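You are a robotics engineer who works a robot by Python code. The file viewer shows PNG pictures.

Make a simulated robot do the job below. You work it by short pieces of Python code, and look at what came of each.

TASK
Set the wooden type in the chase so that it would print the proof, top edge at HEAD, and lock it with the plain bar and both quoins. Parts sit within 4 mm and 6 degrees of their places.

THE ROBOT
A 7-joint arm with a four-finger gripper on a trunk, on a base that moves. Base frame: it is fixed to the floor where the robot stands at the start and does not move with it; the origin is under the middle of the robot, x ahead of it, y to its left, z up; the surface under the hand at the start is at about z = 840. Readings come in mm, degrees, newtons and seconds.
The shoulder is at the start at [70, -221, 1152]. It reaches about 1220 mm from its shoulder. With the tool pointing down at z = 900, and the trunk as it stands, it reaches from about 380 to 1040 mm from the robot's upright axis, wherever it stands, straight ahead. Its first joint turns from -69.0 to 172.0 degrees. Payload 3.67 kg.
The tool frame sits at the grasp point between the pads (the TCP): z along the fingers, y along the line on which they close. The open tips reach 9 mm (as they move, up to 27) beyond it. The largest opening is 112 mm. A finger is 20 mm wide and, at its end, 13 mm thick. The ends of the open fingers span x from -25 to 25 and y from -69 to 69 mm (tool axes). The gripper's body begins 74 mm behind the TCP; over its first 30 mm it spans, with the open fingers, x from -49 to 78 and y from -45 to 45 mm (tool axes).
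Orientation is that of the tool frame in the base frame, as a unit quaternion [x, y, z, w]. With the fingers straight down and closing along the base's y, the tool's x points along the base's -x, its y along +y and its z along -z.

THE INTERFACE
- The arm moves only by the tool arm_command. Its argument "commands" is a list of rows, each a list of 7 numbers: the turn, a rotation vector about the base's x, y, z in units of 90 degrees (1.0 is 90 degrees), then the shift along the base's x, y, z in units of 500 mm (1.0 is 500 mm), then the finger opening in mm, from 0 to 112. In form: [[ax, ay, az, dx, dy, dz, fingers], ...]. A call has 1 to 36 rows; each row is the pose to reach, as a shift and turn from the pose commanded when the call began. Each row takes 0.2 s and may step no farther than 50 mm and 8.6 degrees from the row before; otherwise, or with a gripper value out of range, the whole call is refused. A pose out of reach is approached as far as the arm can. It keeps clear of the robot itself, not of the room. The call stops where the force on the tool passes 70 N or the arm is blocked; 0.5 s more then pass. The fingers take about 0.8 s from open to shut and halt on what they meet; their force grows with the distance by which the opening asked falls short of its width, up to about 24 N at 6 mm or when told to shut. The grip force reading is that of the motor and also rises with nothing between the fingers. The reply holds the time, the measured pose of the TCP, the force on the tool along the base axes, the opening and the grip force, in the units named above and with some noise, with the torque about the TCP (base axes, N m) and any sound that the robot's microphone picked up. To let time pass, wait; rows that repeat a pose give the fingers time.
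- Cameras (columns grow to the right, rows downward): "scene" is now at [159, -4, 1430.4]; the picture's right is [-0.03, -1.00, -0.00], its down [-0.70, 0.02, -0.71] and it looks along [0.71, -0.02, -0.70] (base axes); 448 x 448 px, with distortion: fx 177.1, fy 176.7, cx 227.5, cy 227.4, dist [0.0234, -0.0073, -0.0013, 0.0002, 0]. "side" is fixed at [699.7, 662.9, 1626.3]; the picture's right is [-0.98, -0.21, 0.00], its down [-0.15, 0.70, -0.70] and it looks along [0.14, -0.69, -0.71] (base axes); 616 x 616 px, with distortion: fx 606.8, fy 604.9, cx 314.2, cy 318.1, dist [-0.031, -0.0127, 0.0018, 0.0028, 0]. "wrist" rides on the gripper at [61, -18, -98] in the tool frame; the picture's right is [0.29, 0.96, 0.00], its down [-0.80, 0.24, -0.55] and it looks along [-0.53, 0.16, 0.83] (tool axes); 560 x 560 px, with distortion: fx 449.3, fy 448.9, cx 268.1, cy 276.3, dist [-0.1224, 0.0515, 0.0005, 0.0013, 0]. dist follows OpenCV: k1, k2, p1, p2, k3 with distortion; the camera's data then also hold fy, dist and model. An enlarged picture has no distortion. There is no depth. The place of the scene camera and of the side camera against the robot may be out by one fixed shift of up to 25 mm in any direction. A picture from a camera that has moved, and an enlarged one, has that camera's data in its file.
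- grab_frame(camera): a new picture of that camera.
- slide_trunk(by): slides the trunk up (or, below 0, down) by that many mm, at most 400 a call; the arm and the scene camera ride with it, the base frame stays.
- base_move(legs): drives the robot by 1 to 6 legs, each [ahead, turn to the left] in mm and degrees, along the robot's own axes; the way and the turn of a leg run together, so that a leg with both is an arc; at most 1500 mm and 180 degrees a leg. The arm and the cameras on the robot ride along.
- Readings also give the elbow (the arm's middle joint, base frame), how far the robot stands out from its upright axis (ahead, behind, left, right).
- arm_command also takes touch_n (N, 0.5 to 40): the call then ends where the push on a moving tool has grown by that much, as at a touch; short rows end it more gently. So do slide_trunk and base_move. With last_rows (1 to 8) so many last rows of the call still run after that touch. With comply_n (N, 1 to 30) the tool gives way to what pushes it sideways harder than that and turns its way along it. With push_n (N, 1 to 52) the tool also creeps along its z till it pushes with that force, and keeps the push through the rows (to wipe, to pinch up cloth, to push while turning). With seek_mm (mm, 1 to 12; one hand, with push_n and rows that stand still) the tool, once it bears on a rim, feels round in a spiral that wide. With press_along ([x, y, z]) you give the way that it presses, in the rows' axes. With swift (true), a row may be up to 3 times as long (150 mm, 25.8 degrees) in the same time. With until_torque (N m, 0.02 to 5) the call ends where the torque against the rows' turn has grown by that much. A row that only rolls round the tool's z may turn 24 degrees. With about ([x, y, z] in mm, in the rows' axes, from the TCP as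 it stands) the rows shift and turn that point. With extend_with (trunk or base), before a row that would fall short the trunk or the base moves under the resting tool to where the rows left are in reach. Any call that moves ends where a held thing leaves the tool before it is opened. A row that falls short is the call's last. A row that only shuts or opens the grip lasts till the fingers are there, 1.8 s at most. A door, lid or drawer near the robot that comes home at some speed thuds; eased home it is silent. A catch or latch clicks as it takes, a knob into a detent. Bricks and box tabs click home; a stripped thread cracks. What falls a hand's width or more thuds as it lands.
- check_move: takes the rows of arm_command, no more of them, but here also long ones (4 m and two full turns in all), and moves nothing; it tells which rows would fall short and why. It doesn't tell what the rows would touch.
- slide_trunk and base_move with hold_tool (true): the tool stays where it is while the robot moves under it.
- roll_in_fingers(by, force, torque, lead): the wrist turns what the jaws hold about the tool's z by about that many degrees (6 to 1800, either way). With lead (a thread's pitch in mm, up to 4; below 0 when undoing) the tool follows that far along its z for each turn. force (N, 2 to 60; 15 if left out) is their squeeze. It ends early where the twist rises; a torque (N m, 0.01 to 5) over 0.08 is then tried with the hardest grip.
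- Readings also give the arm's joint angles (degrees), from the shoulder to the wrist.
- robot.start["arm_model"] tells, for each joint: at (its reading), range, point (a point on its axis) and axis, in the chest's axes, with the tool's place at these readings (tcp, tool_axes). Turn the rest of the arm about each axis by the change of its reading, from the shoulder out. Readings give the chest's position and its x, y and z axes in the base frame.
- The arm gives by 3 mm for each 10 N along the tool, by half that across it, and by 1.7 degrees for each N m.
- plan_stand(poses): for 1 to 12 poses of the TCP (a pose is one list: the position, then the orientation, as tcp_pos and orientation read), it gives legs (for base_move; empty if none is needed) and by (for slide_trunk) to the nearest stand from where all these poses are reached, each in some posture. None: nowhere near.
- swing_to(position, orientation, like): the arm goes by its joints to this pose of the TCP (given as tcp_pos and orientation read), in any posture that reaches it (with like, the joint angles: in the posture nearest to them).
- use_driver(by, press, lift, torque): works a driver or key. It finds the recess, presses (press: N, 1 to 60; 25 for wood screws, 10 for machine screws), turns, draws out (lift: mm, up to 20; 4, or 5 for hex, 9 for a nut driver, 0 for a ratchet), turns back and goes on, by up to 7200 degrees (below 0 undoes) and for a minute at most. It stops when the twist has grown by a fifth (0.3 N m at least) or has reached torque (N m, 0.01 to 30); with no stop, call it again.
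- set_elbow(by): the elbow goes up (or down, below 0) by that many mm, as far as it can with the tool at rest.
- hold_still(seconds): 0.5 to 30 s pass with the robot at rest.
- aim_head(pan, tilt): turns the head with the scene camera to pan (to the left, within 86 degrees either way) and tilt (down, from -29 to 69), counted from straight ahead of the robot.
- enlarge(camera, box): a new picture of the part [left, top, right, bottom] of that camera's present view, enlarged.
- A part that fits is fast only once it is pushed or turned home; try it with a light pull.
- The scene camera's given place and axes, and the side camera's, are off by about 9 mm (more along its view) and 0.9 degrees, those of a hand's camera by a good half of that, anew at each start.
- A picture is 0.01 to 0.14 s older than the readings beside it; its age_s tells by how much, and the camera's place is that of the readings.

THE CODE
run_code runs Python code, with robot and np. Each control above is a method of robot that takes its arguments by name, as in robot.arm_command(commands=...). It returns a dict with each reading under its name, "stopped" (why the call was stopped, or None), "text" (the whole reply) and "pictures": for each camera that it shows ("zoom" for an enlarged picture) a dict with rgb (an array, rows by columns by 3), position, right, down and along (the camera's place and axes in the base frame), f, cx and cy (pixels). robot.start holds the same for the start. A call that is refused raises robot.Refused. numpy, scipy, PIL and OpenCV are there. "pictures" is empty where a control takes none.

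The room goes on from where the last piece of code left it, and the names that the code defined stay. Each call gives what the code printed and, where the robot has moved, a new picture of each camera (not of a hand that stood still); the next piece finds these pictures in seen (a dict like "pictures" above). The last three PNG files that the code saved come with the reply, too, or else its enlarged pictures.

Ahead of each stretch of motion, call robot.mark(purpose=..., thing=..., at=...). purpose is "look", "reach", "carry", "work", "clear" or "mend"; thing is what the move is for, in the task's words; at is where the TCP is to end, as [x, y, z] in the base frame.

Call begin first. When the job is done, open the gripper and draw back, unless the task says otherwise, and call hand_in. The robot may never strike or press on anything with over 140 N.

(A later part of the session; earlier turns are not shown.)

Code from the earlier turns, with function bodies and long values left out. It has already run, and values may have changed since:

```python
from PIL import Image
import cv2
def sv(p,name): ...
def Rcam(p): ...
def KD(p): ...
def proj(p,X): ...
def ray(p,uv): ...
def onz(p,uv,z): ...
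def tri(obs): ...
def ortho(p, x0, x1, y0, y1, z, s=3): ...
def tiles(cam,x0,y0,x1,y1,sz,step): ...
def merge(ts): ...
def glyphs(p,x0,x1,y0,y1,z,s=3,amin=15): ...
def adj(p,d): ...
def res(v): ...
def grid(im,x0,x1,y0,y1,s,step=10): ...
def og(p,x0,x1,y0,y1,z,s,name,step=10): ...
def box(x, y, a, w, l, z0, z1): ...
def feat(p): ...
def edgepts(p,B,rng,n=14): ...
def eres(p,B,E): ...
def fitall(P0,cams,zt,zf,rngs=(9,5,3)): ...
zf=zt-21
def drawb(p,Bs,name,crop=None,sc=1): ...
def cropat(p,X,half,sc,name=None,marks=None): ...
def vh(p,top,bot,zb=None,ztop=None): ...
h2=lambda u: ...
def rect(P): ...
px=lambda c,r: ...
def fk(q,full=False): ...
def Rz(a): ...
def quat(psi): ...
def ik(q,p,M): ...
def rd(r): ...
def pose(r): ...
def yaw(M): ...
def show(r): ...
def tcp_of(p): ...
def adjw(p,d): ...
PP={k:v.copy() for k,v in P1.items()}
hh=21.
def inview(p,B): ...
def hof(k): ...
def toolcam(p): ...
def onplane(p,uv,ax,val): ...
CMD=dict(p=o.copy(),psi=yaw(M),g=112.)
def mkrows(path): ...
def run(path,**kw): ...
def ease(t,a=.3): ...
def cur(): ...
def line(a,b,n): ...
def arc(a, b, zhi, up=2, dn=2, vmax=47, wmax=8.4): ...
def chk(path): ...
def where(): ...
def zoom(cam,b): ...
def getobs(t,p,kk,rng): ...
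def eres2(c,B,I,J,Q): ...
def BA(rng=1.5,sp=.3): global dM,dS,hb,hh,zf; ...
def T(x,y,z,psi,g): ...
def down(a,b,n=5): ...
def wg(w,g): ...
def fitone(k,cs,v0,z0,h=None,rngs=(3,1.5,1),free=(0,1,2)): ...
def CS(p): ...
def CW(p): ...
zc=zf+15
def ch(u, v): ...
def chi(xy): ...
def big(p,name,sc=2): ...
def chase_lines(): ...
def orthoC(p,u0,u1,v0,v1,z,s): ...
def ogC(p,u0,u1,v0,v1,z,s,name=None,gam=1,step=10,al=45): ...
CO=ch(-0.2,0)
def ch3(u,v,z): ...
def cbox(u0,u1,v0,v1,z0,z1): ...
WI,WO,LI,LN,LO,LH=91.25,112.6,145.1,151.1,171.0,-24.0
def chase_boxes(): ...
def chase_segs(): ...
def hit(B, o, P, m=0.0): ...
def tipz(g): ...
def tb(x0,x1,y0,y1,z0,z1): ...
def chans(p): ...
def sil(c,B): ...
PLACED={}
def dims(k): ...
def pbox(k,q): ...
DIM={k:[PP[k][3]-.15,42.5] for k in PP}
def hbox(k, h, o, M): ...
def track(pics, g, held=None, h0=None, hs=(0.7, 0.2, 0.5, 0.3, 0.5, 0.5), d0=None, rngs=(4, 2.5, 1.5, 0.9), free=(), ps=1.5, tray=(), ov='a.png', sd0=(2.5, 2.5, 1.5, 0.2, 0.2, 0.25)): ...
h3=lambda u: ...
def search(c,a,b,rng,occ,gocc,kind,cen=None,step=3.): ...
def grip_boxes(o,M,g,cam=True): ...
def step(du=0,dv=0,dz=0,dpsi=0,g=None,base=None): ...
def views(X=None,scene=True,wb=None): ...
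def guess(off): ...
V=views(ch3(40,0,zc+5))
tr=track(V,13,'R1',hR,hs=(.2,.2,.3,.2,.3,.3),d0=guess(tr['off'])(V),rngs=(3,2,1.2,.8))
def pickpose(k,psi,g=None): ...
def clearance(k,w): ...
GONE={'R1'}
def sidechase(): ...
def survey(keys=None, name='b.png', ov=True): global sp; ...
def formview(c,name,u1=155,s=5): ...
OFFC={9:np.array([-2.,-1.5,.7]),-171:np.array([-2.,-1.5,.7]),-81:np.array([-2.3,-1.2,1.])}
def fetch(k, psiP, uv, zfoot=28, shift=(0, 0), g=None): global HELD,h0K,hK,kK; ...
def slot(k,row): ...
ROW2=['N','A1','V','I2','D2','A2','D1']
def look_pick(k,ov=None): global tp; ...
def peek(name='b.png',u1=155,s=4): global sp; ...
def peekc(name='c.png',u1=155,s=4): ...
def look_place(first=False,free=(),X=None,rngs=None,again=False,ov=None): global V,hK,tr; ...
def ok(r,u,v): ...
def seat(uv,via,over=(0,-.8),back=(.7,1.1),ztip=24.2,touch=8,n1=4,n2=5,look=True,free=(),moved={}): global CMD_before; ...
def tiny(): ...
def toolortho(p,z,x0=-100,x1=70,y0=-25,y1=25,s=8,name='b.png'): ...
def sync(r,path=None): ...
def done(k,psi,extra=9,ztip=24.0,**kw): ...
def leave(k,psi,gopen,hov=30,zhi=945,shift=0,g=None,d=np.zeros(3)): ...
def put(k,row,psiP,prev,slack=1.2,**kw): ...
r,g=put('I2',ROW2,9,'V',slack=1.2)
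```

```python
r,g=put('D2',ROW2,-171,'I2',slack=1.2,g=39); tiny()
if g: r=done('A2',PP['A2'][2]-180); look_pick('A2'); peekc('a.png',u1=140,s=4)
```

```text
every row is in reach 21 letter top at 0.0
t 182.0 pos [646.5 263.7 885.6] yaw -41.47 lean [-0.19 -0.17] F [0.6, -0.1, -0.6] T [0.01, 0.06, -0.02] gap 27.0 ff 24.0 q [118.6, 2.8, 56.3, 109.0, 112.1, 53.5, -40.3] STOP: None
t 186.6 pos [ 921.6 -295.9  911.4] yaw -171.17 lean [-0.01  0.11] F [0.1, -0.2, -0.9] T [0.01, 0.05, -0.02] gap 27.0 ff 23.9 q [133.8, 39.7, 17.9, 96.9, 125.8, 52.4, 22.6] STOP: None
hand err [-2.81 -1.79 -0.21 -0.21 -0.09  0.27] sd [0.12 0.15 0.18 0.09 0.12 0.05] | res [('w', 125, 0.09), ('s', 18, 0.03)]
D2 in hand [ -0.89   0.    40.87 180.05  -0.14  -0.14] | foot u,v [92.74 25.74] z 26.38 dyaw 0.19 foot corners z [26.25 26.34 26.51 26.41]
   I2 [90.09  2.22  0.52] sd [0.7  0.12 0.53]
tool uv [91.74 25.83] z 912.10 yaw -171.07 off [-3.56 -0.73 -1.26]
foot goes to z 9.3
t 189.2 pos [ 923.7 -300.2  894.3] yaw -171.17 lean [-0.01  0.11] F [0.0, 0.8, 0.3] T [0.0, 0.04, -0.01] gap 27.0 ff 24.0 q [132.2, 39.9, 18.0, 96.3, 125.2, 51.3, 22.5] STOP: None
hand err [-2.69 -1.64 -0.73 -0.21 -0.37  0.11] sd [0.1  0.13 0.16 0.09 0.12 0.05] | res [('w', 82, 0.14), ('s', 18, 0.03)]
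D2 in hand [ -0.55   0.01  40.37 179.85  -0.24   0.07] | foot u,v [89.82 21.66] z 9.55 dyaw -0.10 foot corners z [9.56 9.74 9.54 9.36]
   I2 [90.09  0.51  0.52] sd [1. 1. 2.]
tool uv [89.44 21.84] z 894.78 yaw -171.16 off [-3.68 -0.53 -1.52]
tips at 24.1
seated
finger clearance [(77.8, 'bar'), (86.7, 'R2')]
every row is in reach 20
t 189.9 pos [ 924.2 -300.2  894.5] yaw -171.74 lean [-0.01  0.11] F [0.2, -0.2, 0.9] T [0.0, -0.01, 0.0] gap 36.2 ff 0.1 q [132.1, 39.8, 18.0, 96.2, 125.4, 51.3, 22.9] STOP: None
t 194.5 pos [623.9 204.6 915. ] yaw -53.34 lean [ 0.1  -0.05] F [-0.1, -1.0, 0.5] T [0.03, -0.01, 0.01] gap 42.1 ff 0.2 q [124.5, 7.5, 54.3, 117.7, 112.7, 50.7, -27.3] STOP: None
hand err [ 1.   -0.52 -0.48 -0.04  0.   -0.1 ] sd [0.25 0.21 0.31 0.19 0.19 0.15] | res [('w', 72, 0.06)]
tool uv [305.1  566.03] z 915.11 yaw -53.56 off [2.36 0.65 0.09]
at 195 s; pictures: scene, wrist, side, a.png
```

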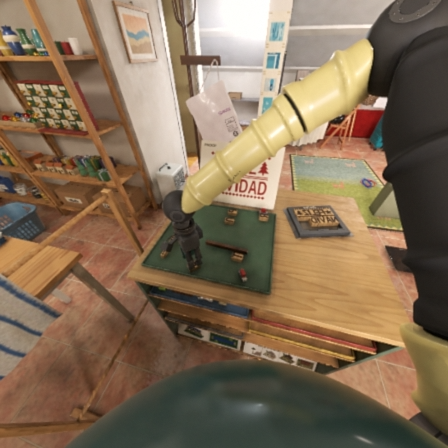

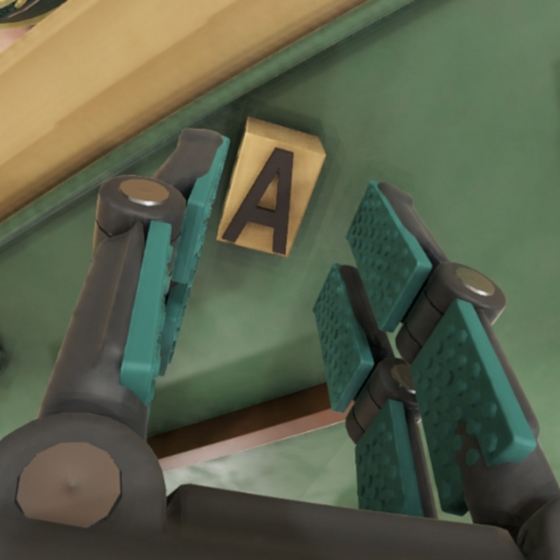

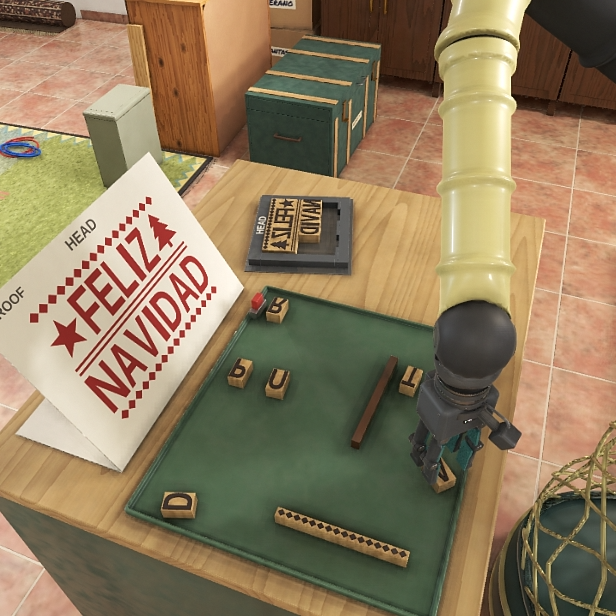

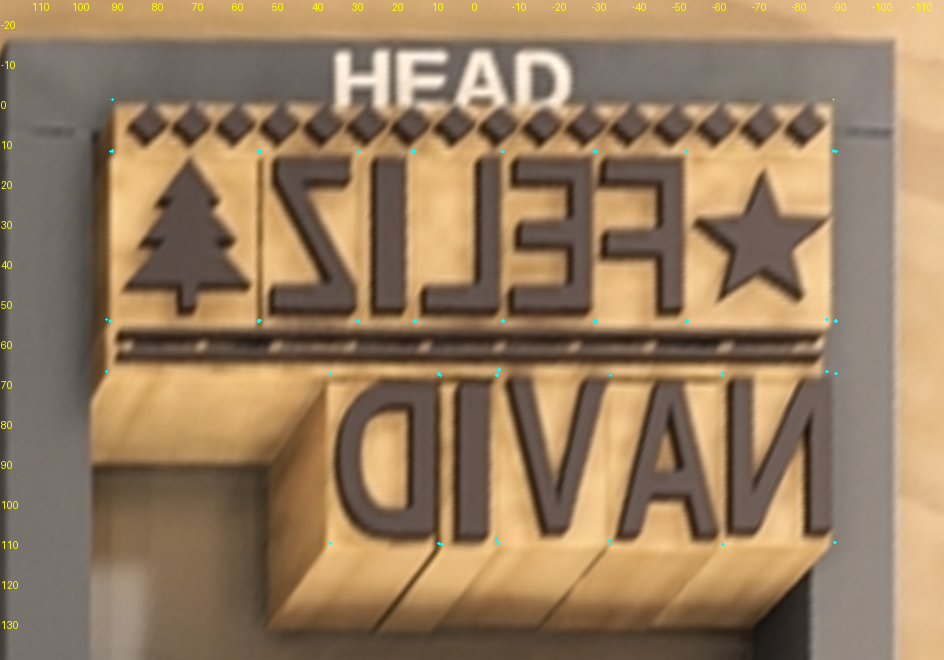

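```python
r,g=put('A2',ROW2,-171,'D2',slack=1.2); tiny()
if g: r=done('D1',PP['D1'][2]-360); look_pick('D1'); peekc('a.png',u1=140,s=4)
```

```text
every row is in reach 20 letter top at 0.0
t 196.3 pos [621.2 203.8 883.6] yaw -52.98 lean [ 0.1  -0.05] F [-1.3, -0.7, 1.5] T [0.02, -0.03, -0.01] gap 27.9 ff 23.5 q [122.6, 6.2, 52.6, 117.9, 109.8, 48.5, -25.7] STOP: None
t 200.8 pos [ 918.  -267.8  912.1] yaw -171.28 lean [0. 0.] F [0.2, 0.2, -1.2] T [0.0, -0.03, -0.01] gap 27.9 ff 24.2 q [133.6, 37.7, 18.7, 98.0, 126.3, 51.5, 24.9] STOP: None
hand err [-3.24 -1.36 -2.17 -0.58  0.05  0.21] sd [0.13 0.1  0.24 0.08 0.14 0.04] | res [('w', 106, 0.18), ('s', 18, 0.08)]
A2 in hand [ -0.98  -0.2   41.87 179.96   0.03   0.15] | foot u,v [91.67 53.58] z 25.26 dyaw 0.19 foot corners z [25.12 25.35 25.41 25.18]
   D2 [89.82 21.66  0.  ] sd [0.7 0.7 2. ]
tool uv [90.58 53.74] z 911.98 yaw -170.98 off [-2.07 -0.15 -1.81]
foot goes to z 8.2
t 203.4 pos [ 918.9 -272.9  895.6] yaw -171.62 lean [0. 0.] F [-0.5, -1.2, 0.7] T [0.01, -0.02, 0.0] gap 27.9 ff 23.7 q [132.2, 37.8, 18.5, 97.6, 125.7, 50.4, 25.3] STOP: None
hand err [-2.31 -2.8  -0.08  0.15 -0.36  0.04] sd [0.12 0.09 0.21 0.09 0.12 0.05] | res [('w', 87, 0.17), ('s', 16, 0.15)]
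A2 in hand [ -1.4    0.1   40.83 180.     0.06  -0.07] | foot u,v [90.6  48.99] z 12.00 dyaw -0.38 foot corners z [12.14 12.02 11.85 11.98]
   D2 [89.82 21.14  0.  ] sd [1. 1. 2.]
tool uv [89.4  48.93] z 897.69 yaw -171.59 off [-2.14 -0.59  0.91]
tips at 27.1
seated
finger clearance [(106.6, 'R2'), (112.4, 'R2')]
every row is in reach 19
t 204.5 pos [ 920.4 -273.2  893.3] yaw -171.62 lean [0.11 0.01] F [0.4, -1.2, 3.1] T [-0.05, -0.03, -0.02] gap 37.6 ff 0.9 q [132.0, 37.8, 18.4, 97.7, 125.5, 50.1, 25.4] STOP: None
t 208.8 pos [962.  328.9 913.5] yaw -169.79 lean [-0.11 -0.01] F [0.3, -0.4, -0.4] T [0.0, 0.0, 0.01] gap 40.2 ff 0.1 q [109.0, -8.6, 46.2, 55.3, 135.4, 67.5, 44.7] STOP: None
hand err [-0.32 -2.65  0.52 -0.1  -0.04 -0.01] sd [0.23 0.22 0.29 0.18 0.19 0.15] | res [('w', 65, 0.06)]
tool uv [-46.   636.16] z 914.37 yaw -169.82 off [-1.89  1.13 -0.72]
at 209 s; pictures: scene, wrist, side, a.png
```

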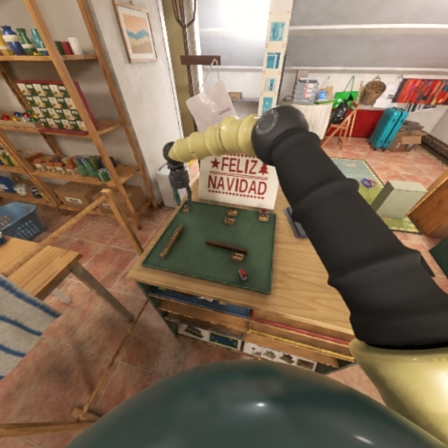

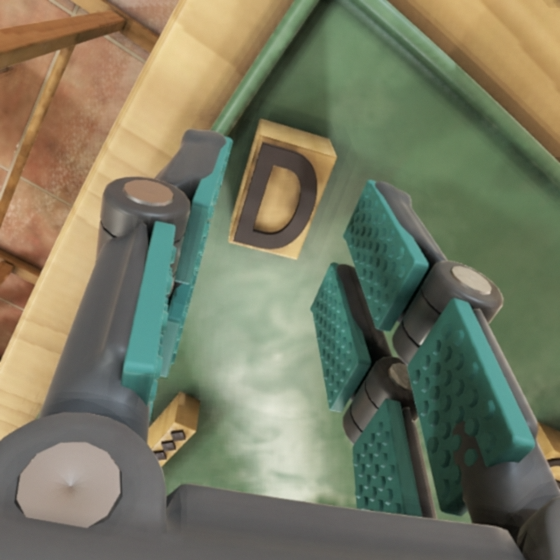

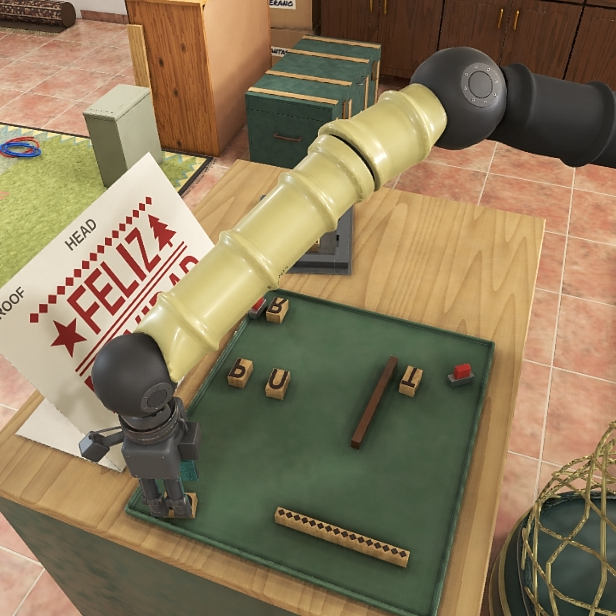

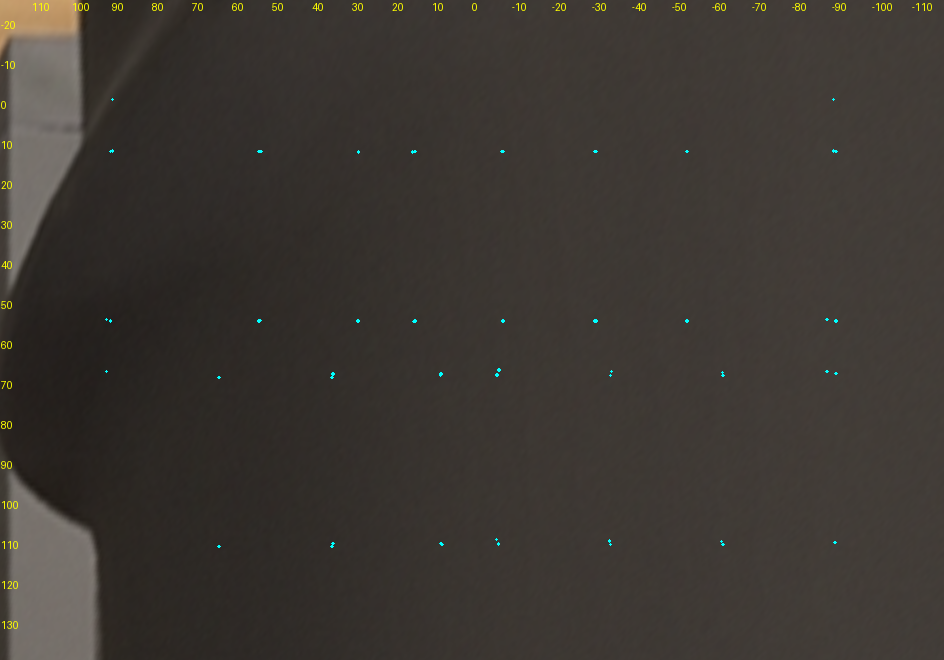

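```python
u,v=slot('D1',ROW2)
r=fetch('D1',9,(u+4,80),zfoot=29)
look_place(True,free=['A2','D2'],ov='a.png')
```

```text
every row is in reach 27 letter top at 0.0
t 210.4 pos [963.5 326.  886.7] yaw -169.79 lean [-0.12  0.1 ] F [-0.5, 0.0, 1.0] T [0.01, 0.0, 0.01] gap 27.1 ff 23.6 q [107.1, -8.7, 45.7, 54.7, 134.6, 66.2, 44.6] STOP: None
t 216.3 pos [ 909.5 -243.5  913.4] yaw 8.72 lean [ 0.13 -0.22] F [-1.0, -1.0, -0.6] T [0.0, -0.03, 0.02] gap 27.1 ff 24.1 q [115.3, 53.9, 53.2, 99.7, 102.1, 72.4, -141.2] STOP: None
hand err [-1.78  0.4  -0.31 -0.21 -0.59  0.11] sd [0.09 0.15 0.19 0.13 0.1  0.05] | res [('w', 137, 0.12), ('s', 18, 0.08)]
D1 in hand [-0.95  0.03 41.23  0.14  0.01  0.2 ] | foot u,v [91.27 80.97] z 25.69 dyaw 0.06 foot corners z [25.69 26.   25.69 25.38]
   A2 [90.3  49.37 -0.37] sd [0.1  0.22 0.56]
   D2 [89.74 21.14 -0.22] sd [0.09 0.7  0.53]
tool uv [92.61 81.41] z 911.76 yaw 8.71 off [-0.91  0.87 -2.97]
at 216 s; pictures: scene, wrist, side, a.png
```

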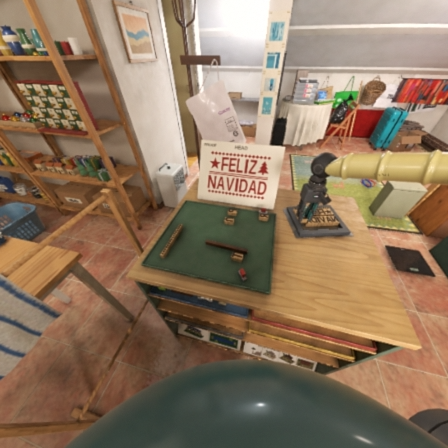

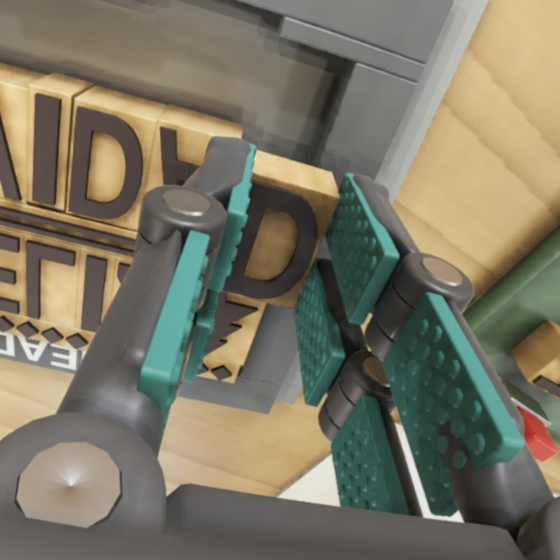

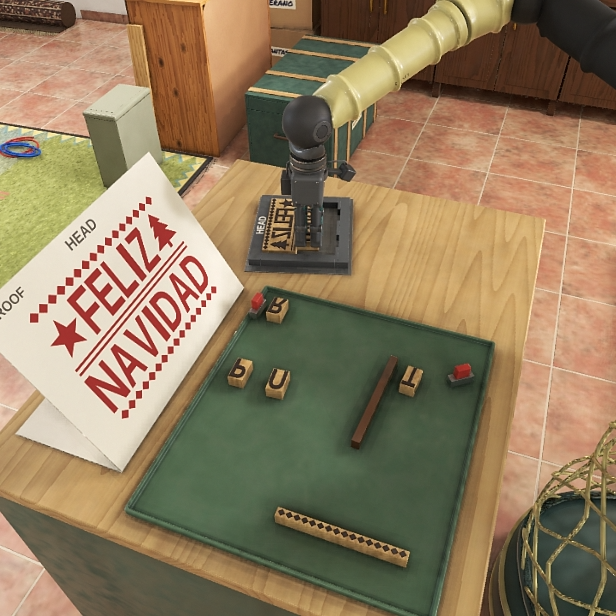

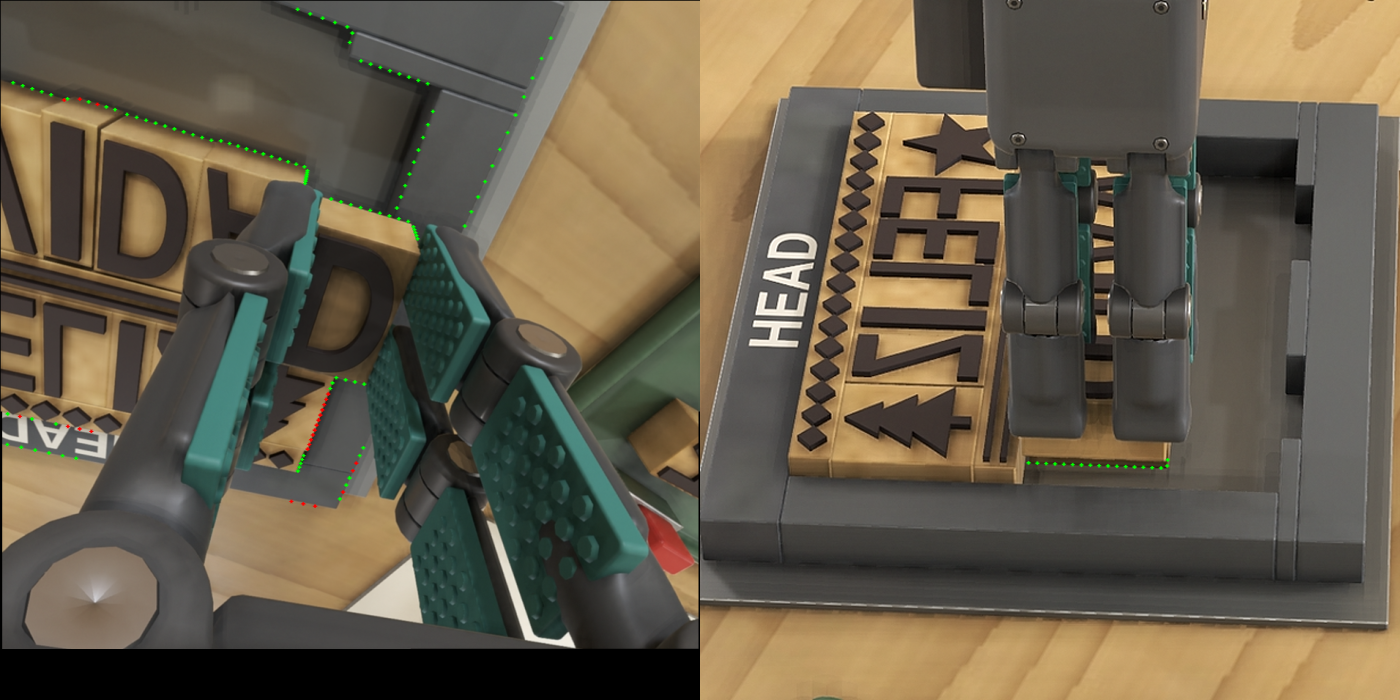

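```python
P_=dict((k,v.copy()) for k,v in PLACED.items())
for dz in (0,1.5,3):
    d0=tr['v'][:6].copy(); d0[2]+=dz; d0[0]+=0*dz
    t_=track(V,27.1,'D1',h0K,hs=(2,.2,.6,.3,.4,.4),d0=d0,rngs=(2.5,1.5,1,.7),free=['A2','D2','I2','tree'],ps=.7,ov='b.png' if dz==1.5 else None)
    for k in P_: PLACED[k]=P_[k].copy()
```

```text
hand err [-1.83  0.44 -0.19 -0.27 -0.56  0.07] sd [0.09 0.15 0.2  0.13 0.11 0.05] | res [('w', 137, 0.07), ('s', 18, 0.07)]
D1 in hand [-0.99  0.05 41.32  0.08  0.    0.16] | foot u,v [91.3  81.01] z 25.72 dyaw -0.03 foot corners z [25.71 26.04 25.73 25.4 ]
   A2 [90.36 49.42 -0.31] sd [0.1  0.22 0.55]
   D2 [89.82 21.14 -0.28] sd [0.09 0.7  0.53]
   I2 [90.53  0.44  0.95] sd [0.09 0.29 0.99]
   tree [34.2  72.12  0.17] sd [0.7  0.12 0.47]
tool uv [92.66 81.46] z 911.88 yaw 8.68 off [-0.97  0.91 -2.85]
hand err [-1.85  0.45 -0.17 -0.27 -0.56  0.09] sd [0.09 0.15 0.2  0.13 0.11 0.05] | res [('w', 137, 0.07), ('s', 18, 0.07)]
D1 in hand [-0.99  0.06 41.32  0.11  0.    0.18] | foot u,v [91.32 81.02] z 25.73 dyaw 0.01 foot corners z [25.72 26.05 25.75 25.42]
   A2 [90.37 49.42 -0.33] sd [0.1  0.22 0.55]
   D2 [89.82 21.14 -0.23] sd [0.09 0.7  0.53]
   I2 [90.52  0.44  0.99] sd [0.09 0.28 0.99]
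   tree [34.2  72.15  0.16] sd [0.7  0.12 0.47]
tool uv [92.67 81.46] z 911.89 yaw 8.69 off [-0.98  0.92 -2.84]
hand err [-1.51 -0.58  1.47  0.14 -0.11  0.15] sd [0.12 0.16 0.29 0.12 0.13 0.05] | res [('w', 137, 0.08), ('s', 18, 0.01)]
D1 in hand [-0.81 -0.08 40.94  0.04  0.09  0.02] | foot u,v [91.55 80.13] z 27.75 dyaw 0.01 foot corners z [27.75 27.89 27.76 27.61]
   A2 [90.19 48.89 -0.17] sd [0.1  0.11 0.34]
   D2 [89.66 21.14 -0.3 ] sd [0.1  0.7  0.59]
   I2 [90.4  -0.23  1.  ] sd [0.1  0.3  0.99]
   tree [34.2  71.83  0.12] sd [0.7  0.13 0.51]
tool uv [92.5 80.4] z 913.54 yaw 8.76 off [-0.65 -0.11 -1.19]
at 216 s; pictures: b.png
```

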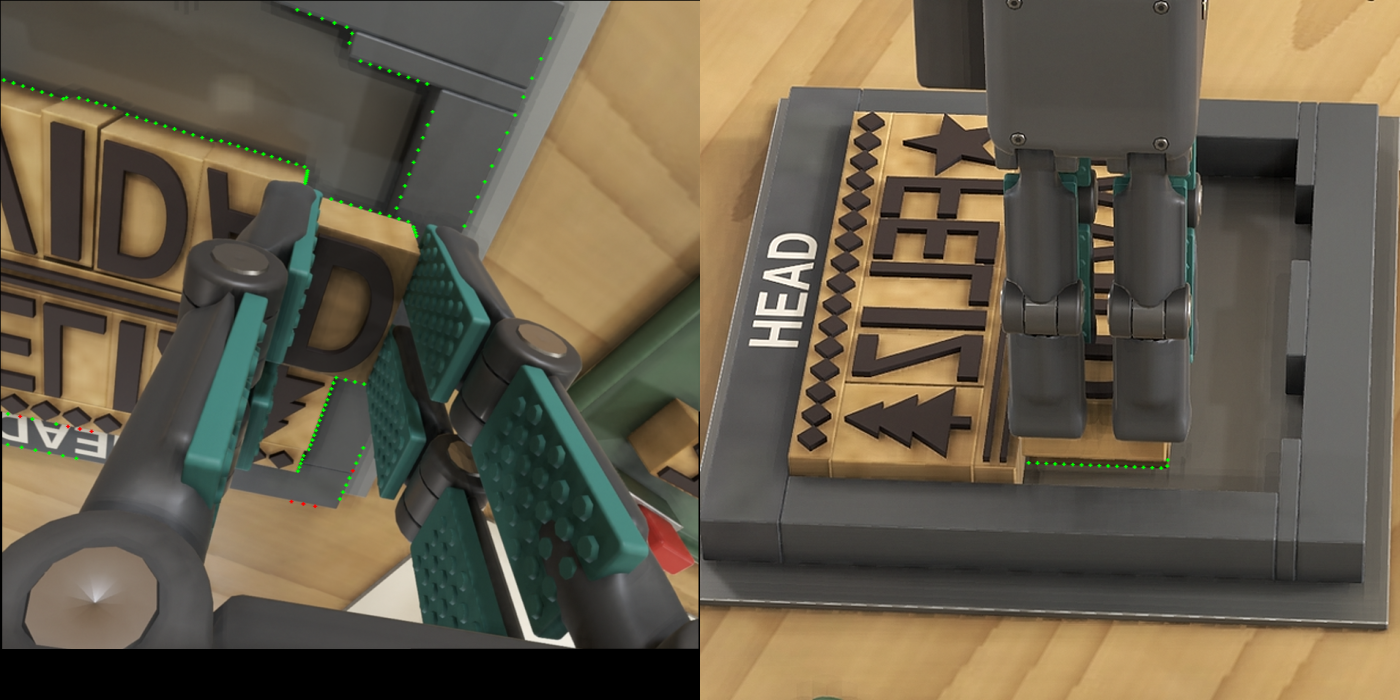

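```python
tr=t_; hK=tr['h']; OFFC[9]=np.array([-1,-.3,-.8])
PLACED['A2']=np.array([90.2,48.9,0.]); PLACED['I2']=np.array([90.4,-.1,.5]); PLACED['tree'][1]=71.8
t1=step(91.8-tr['uv'][0],79.6-tr['uv'][1],18.2-tr['z'],-tr['da']); t2=step(-1.,75.6-79.6,0,base=t1)
CMD_before=CMD['p'].copy(); path=down(cur(),t1,3)+line(t1,t2,4)
r=run(path,touch_n=7); sync(r,path)
PLACED['A2'][1]=48.4; PLACED['D2'][1]=20.7; look_place(free=['A2'],ov='a.png')
```

```text
t 218.2 pos [ 910.  -247.3  904.2] yaw 8.72 lean [ 0.13 -0.22] F [-0.1, 0.1, -0.4] T [0.01, -0.04, 0.02] gap 27.1 ff 23.4 q [114.7, 54.0, 52.9, 99.5, 101.7, 71.7, -141.5] STOP: None
hand err [-2.2  -0.49  0.53  0.03 -0.12  0.17] sd [0.08 0.12 0.16 0.11 0.09 0.05] | res [('w', 129, 0.06), ('s', 16, 0.04)]
D1 in hand [-0.86 -0.05 41.09  0.07  0.07  0.12] | foot u,v [90.71 76.32] z 18.15 dyaw -0.00 foot corners z [18.17 18.28 18.13 18.02]
   A2 [90.23 48.78 -0.51] sd [0.1  0.22 0.59]
tool uv [91.77 76.51] z 904.09 yaw 8.72 off [-0.77  0.52 -1.09]
at 218 s; pictures: scene, wrist, side, a.png
```

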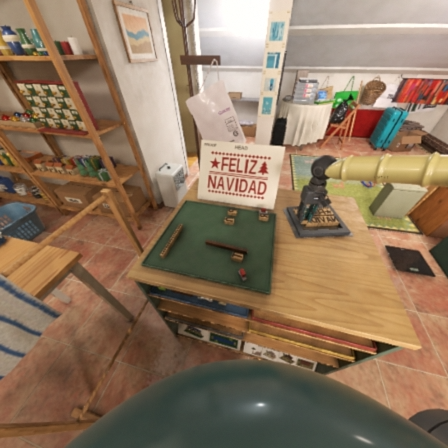

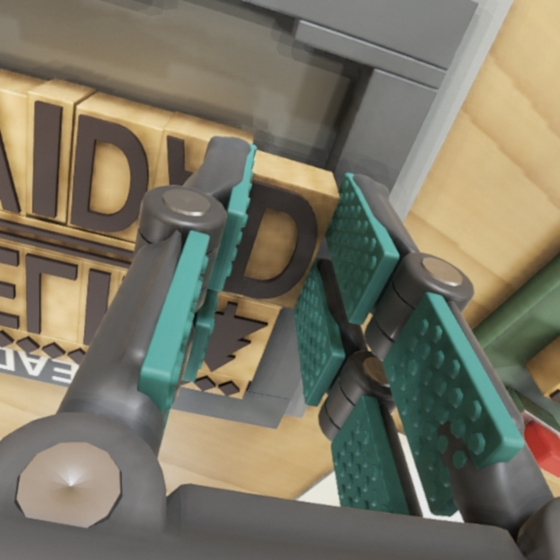

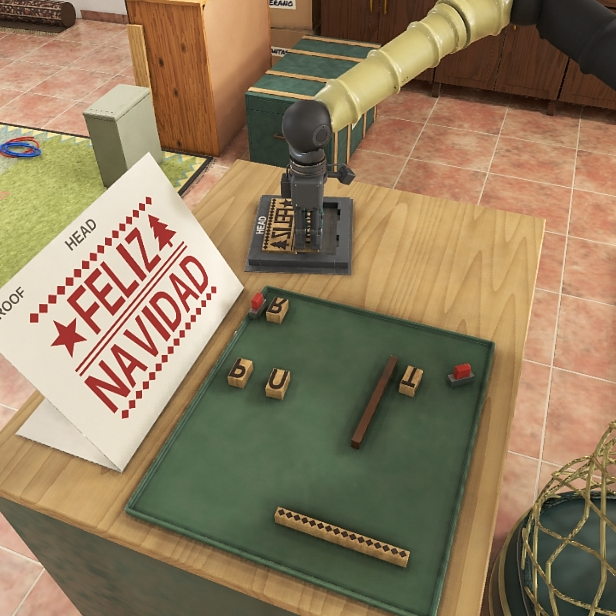

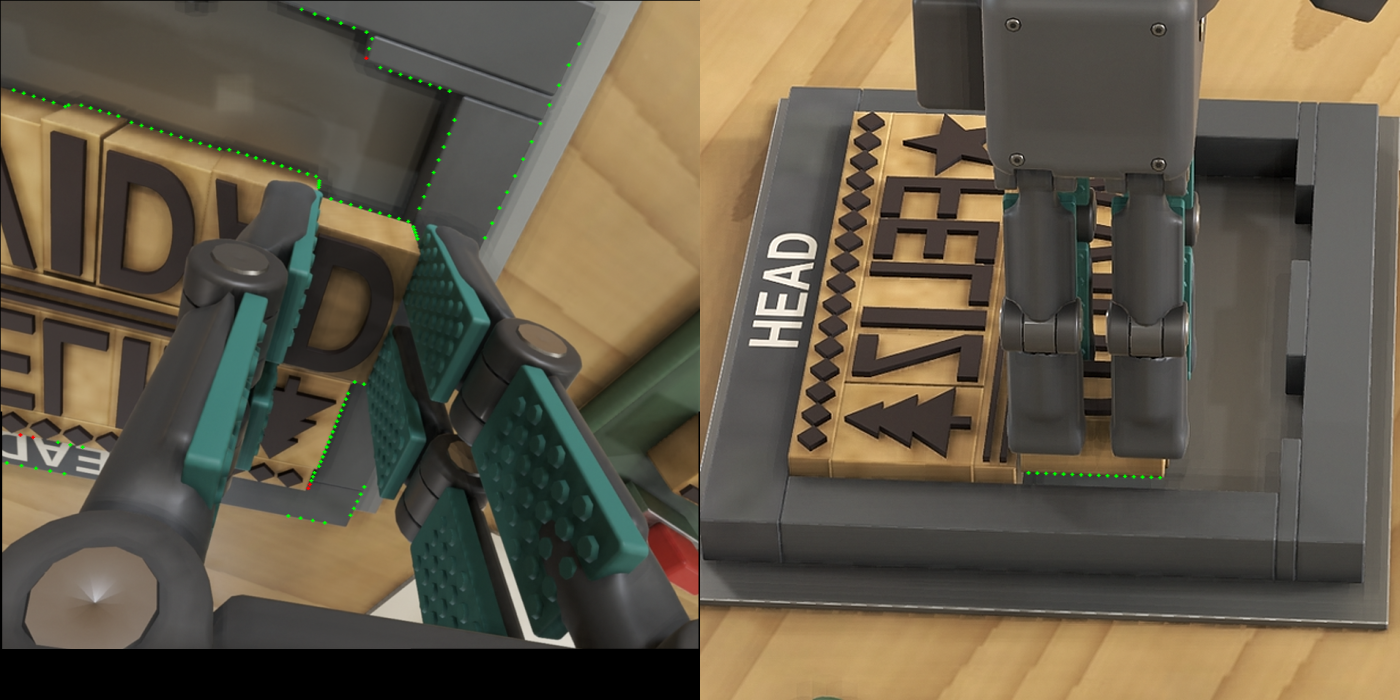

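```python
t1=step(-.6,0,-8.8); CMD_before=CMD['p'].copy(); path=line(cur(),t1,4)
r=run(path,touch_n=4); sync(r,path); look_place(); tiny()
if tr['z']<11.5 and np.linalg.norm(r['contact_force'])<2.5:
    r=done('R2',PP['R2'][2]-90,ztip=30); look_pick('R2'); peek('a.png',u1=155,s=5)
```

```text
t 219.3 pos [ 911.9 -246.5  893.6] yaw 8.72 lean [ 0.02 -0.23] F [-0.9, 0.2, -1.1] T [0.0, 0.01, -0.01] gap 27.1 ff 23.6 q [114.1, 53.9, 52.7, 99.3, 101.4, 71.0, -141.5] STOP: None
hand err [-0.71 -0.73  0.19  0.06 -0.12  0.08] sd [0.07 0.12 0.2  0.11 0.1  0.05] | res [('w', 125, 0.07), ('s', 0, 0.0)]
D1 in hand [-0.88  0.   41.21  0.02 -0.01  0.14] | foot u,v [90.19 75.82] z 8.92 dyaw -0.03 foot corners z [8.92 9.03 8.92 8.81]
tool uv [91.24 75.99] z 894.98 yaw 8.74 off [-0.75 -0.01 -1.4 ]
finger clearance [(114.5, 'bar'), (154.4, 'bar')]
every row is in reach 19
t 220.1 pos [ 911.2 -246.6  894.6] yaw 8.72 lean [ 0.12 -0.11] F [-0.1, 0.7, -0.4] T [0.0, 0.01, -0.04] gap 36.1 ff 0.0 q [114.1, 53.9, 52.7, 99.3, 101.5, 71.0, -141.5] STOP: None
t 224.3 pos [741.1 325.6 913.5] yaw -7.91 lean [-0.12 -0.11] F [-0.4, 1.0, 0.5] T [0.02, -0.01, 0.0] gap 27.5 ff 0.1 q [110.1, 2.4, 64.6, 91.9, 111.1, 66.5, -83.3] STOP: None
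hand err [-1.98 -1.09  0.08  0.09 -0.03  0.08] sd [2.48 0.45 1.06 0.19 0.2  0.11] | res [('w', 46, 0.05)]
tool uv [172.56 667.04] z 914.71 yaw -7.90 off [-0.24  0.9  -1.21]
at 224 s; pictures: scene, wrist, side, a.png
```

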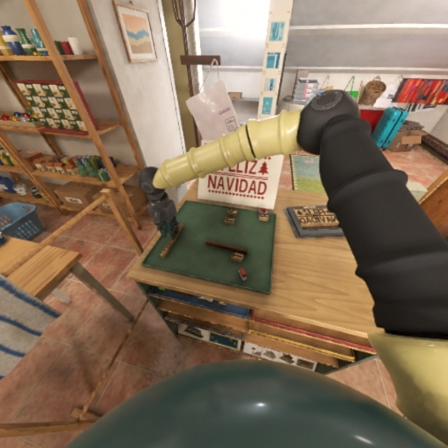

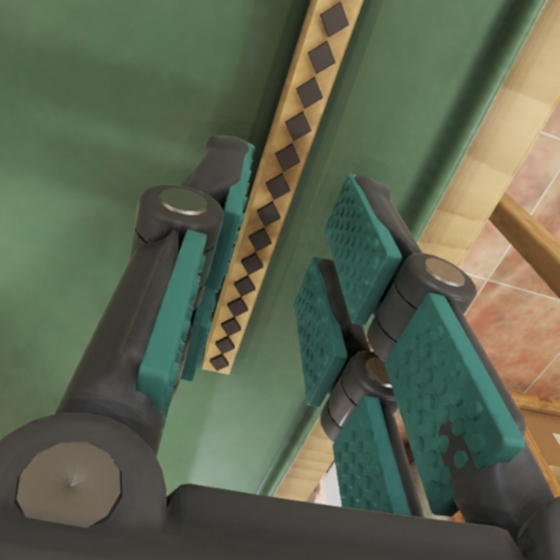

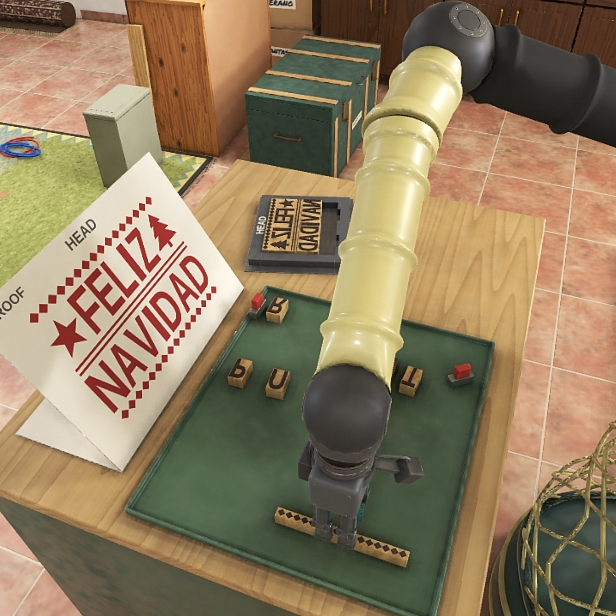

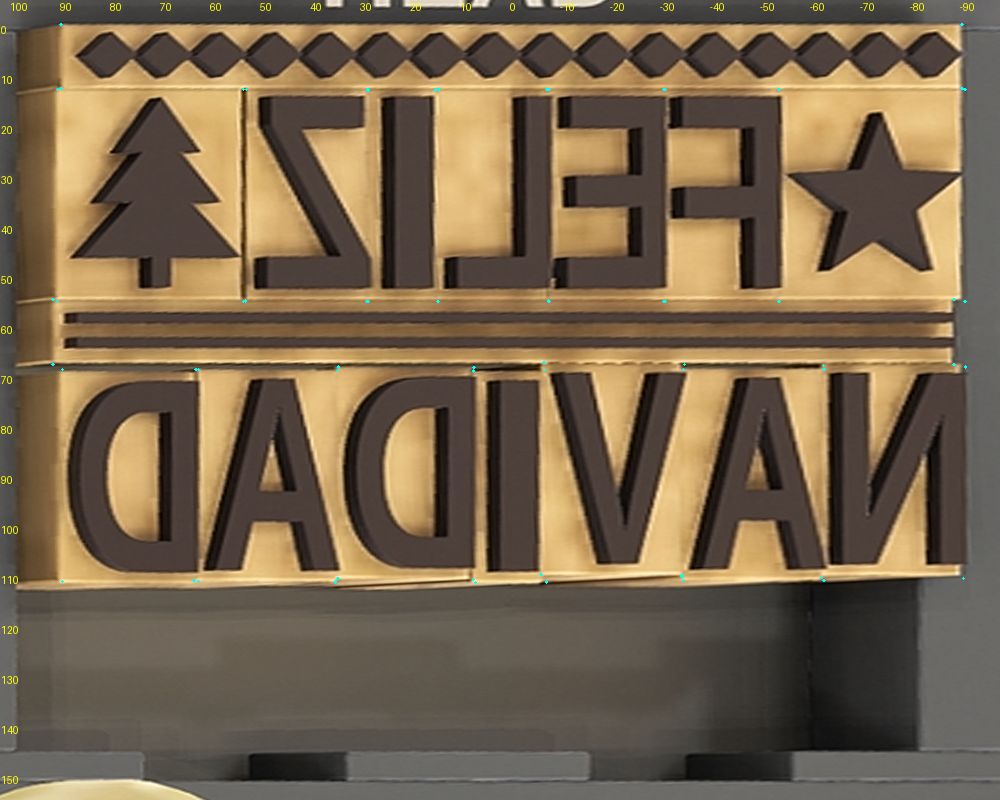

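```python
def look_pick(k,ov=None):
    global tp
    V=[('w',merge([zoom('wrist',b) for b in ([0,0,330,330],[230,0,560,330],[60,170,390,500])]))]
    near=[kk for kk in PP if kk not in GONE and np.linalg.norm(PP[kk][:2]-PP[k][:2])<200]
    sv_=dict(PLACED); PLACED.clear()
    try: tp=track(V,CMD['g'],tray=near,d0=guess(np.array([-.5,-1,0]))(V),rngs=(5,3,1.5,.8),ov=ov)
    finally: PLACED.update(sv_)
    return tp
look_pick('R2')
OFFC[-81]=np.array([-1.5,-1.5,0.])
r=fetch('R2',-81,(123,0),zfoot=22)
look_place(True,X=ch3(90,0,zc+8),ov='a.png'); toolortho(V[0][1],hK[2]-hh-1.4)
```

```text
hand err [-1.98 -1.06  0.06  0.09 -0.03  0.09] sd [2.48 0.45 1.08 0.19 0.2  0.09] | res [('w', 52, 0.05)]
tool uv [172.55 667.06] z 914.69 yaw -7.90 off [-0.23  0.92 -1.23]
every row is in reach 20 letter top at 0.0
t 225.9 pos [740.2 322.9 887.9] yaw -7.91 lean [-0.12 -0.11] F [0.5, -0.1, 0.2] T [-0.01, -0.03, 0.02] gap 12.9 ff 23.7 q [108.5, 2.0, 63.4, 92.0, 109.5, 64.9, -82.7] STOP: None
t 230.4 pos [ 892.6 -324.9  906.4] yaw -81.40 lean [-0.16 -0.01] F [-0.3, -0.2, 1.2] T [0.0, 0.01, -0.03] gap 12.9 ff 23.9 q [125.1, 57.6, 39.2, 100.8, 105.1, 67.9, -58.4] STOP: None
hand err [-0.79 -6.56  1.44 -0.64  0.28 -0.2 ] sd [0.14 0.21 0.26 0.12 0.12 0.11] | res [('w', 71, 0.2), ('s', 53, 0.1)]
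R2 in hand [ 5.9   0.02 41.66 89.88  0.15 -0.35] | foot u,v [123.25   2.93] z 21.58 dyaw -0.56 foot corners z [19.98 23.05 23.19 20.12]
tool uv [122.91  -2.4 ] z 908.15 yaw -81.64 off [-1.04 -3.86  0.24]
at 230 s; pictures: scene, wrist, side, a.png, b.png
```

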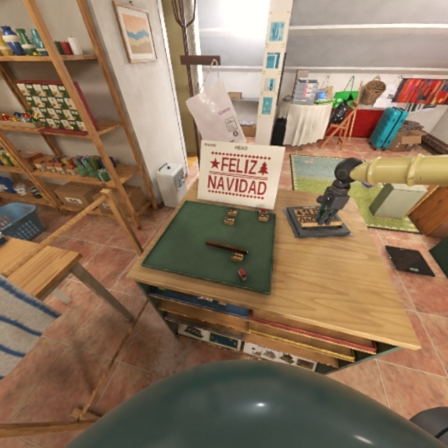

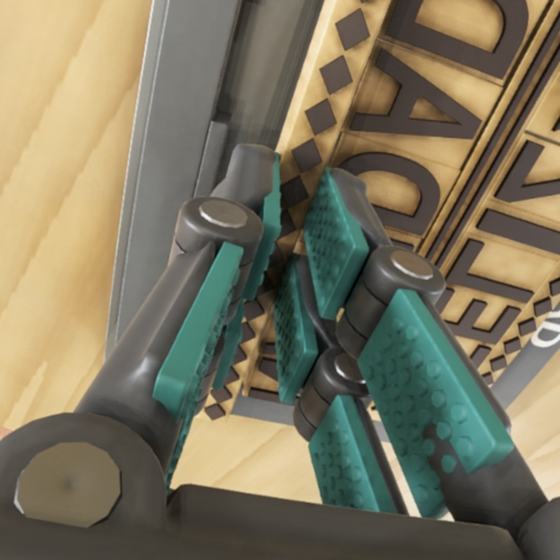

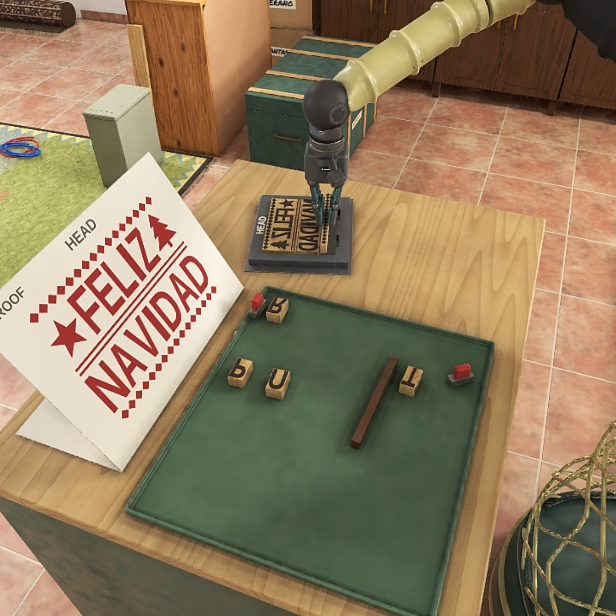

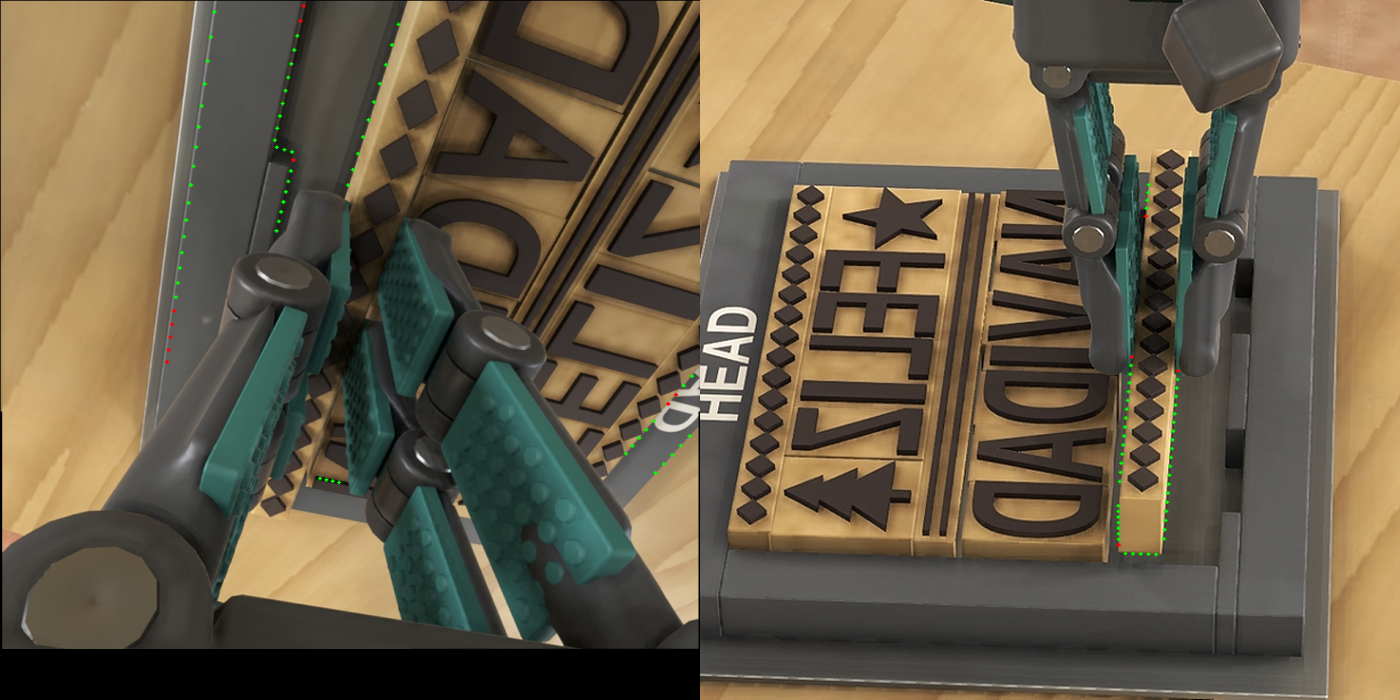

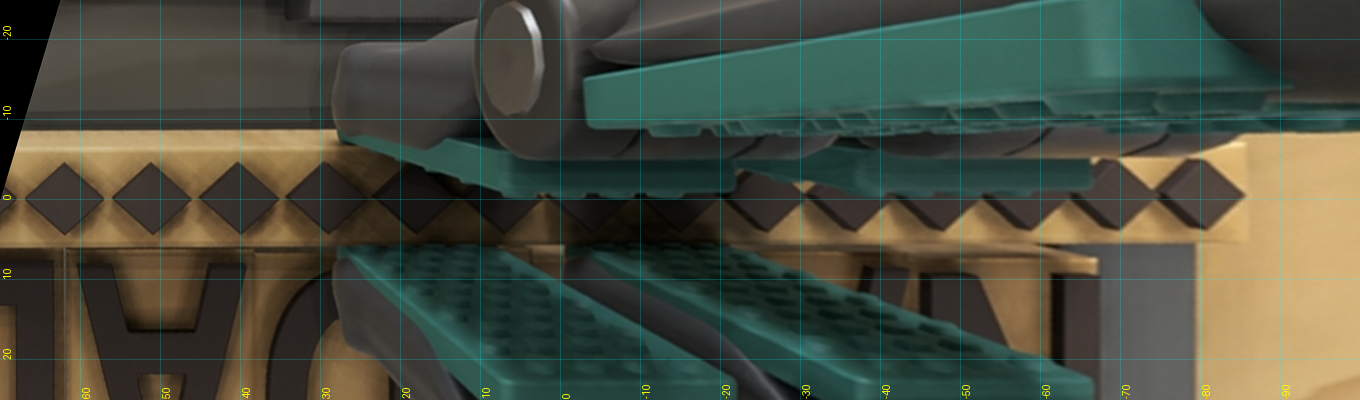

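```python
REF=CS(sp)
def compare(t_,name='b.png',u0=40,u1=175,s=5,z=None):
    z=zf+hh+1.4 if z is None else z
    a=orthoC(t_['cs'][0],u0,u1,-100,100,z,s); b=orthoC(REF,u0,u1,-100,100,z,s)
    g=cv2.GaussianBlur(b.astype(np.float32).mean(-1),(0,0),1); e=cv2.Canny(np.clip(g*1.5,0,255).astype(np.uint8),25,60)>0
    a=(255*(a/255.)**.75).astype(np.uint8); a[e]=(0,255,255); Image.fromarray(a).save(name)
for off in ([-1.3,-1.,0],[-1.3,0.5,0],[-1.3,1.5,0]):
    t_=track(V,12.9,'R2',[1.4,0,42,89.9,0,0],hs=(.2,.2,.4,.2,.3,.3),d0=guess(np.array(off))(V),rngs=(2,1.2,.8),ov='a.png',sd0=(2.5,2.5,1.5,.15,.15,.25))
compare(t_)
```

```text
hand err [-1.27 -3.03  0.33 -0.03 -0.02  0.09] sd [0.12 0.18 0.23 0.09 0.1  0.1 ] | res [('w', 68, 0.17), ('s', 52, 0.17)]
R2 in hand [ 1.44 -0.02 42.18 89.71  0.31 -0.11] | foot u,v [123.02   2.52] z 20.01 dyaw -0.42 foot corners z [19.68 20.25 20.34 19.77]
tool uv [122.84   1.16] z 907.04 yaw -81.34 off [-1.52 -0.33 -0.87]
hand err [-1.28 -3.05  0.29 -0.03 -0.03  0.1 ] sd [0.12 0.18 0.23 0.09 0.1  0.1 ] | res [('w', 67, 0.16), ('s', 52, 0.13)]
R2 in hand [ 1.44 -0.02 42.17 89.7   0.3  -0.11] | foot u,v [123.03   2.49] z 19.97 dyaw -0.42 foot corners z [19.64 20.22 20.3  19.73]
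tool uv [122.85   1.14] z 907.00 yaw -81.33 off [-1.53 -0.35 -0.92]
hand err [-1.27 -3.07  0.3  -0.02 -0.03  0.09] sd [0.12 0.18 0.23 0.09 0.1  0.1 ] | res [('w', 67, 0.15), ('s', 52, 0.14)]
R2 in hand [ 1.44 -0.02 42.19 89.7   0.31 -0.12] | foot u,v [123.02   2.48] z 19.96 dyaw -0.43 foot corners z [19.63 20.21 20.3  19.72]
tool uv [122.85   1.12] z 907.01 yaw -81.34 off [-1.52 -0.37 -0.91]
at 230 s; pictures: a.png, b.png
```

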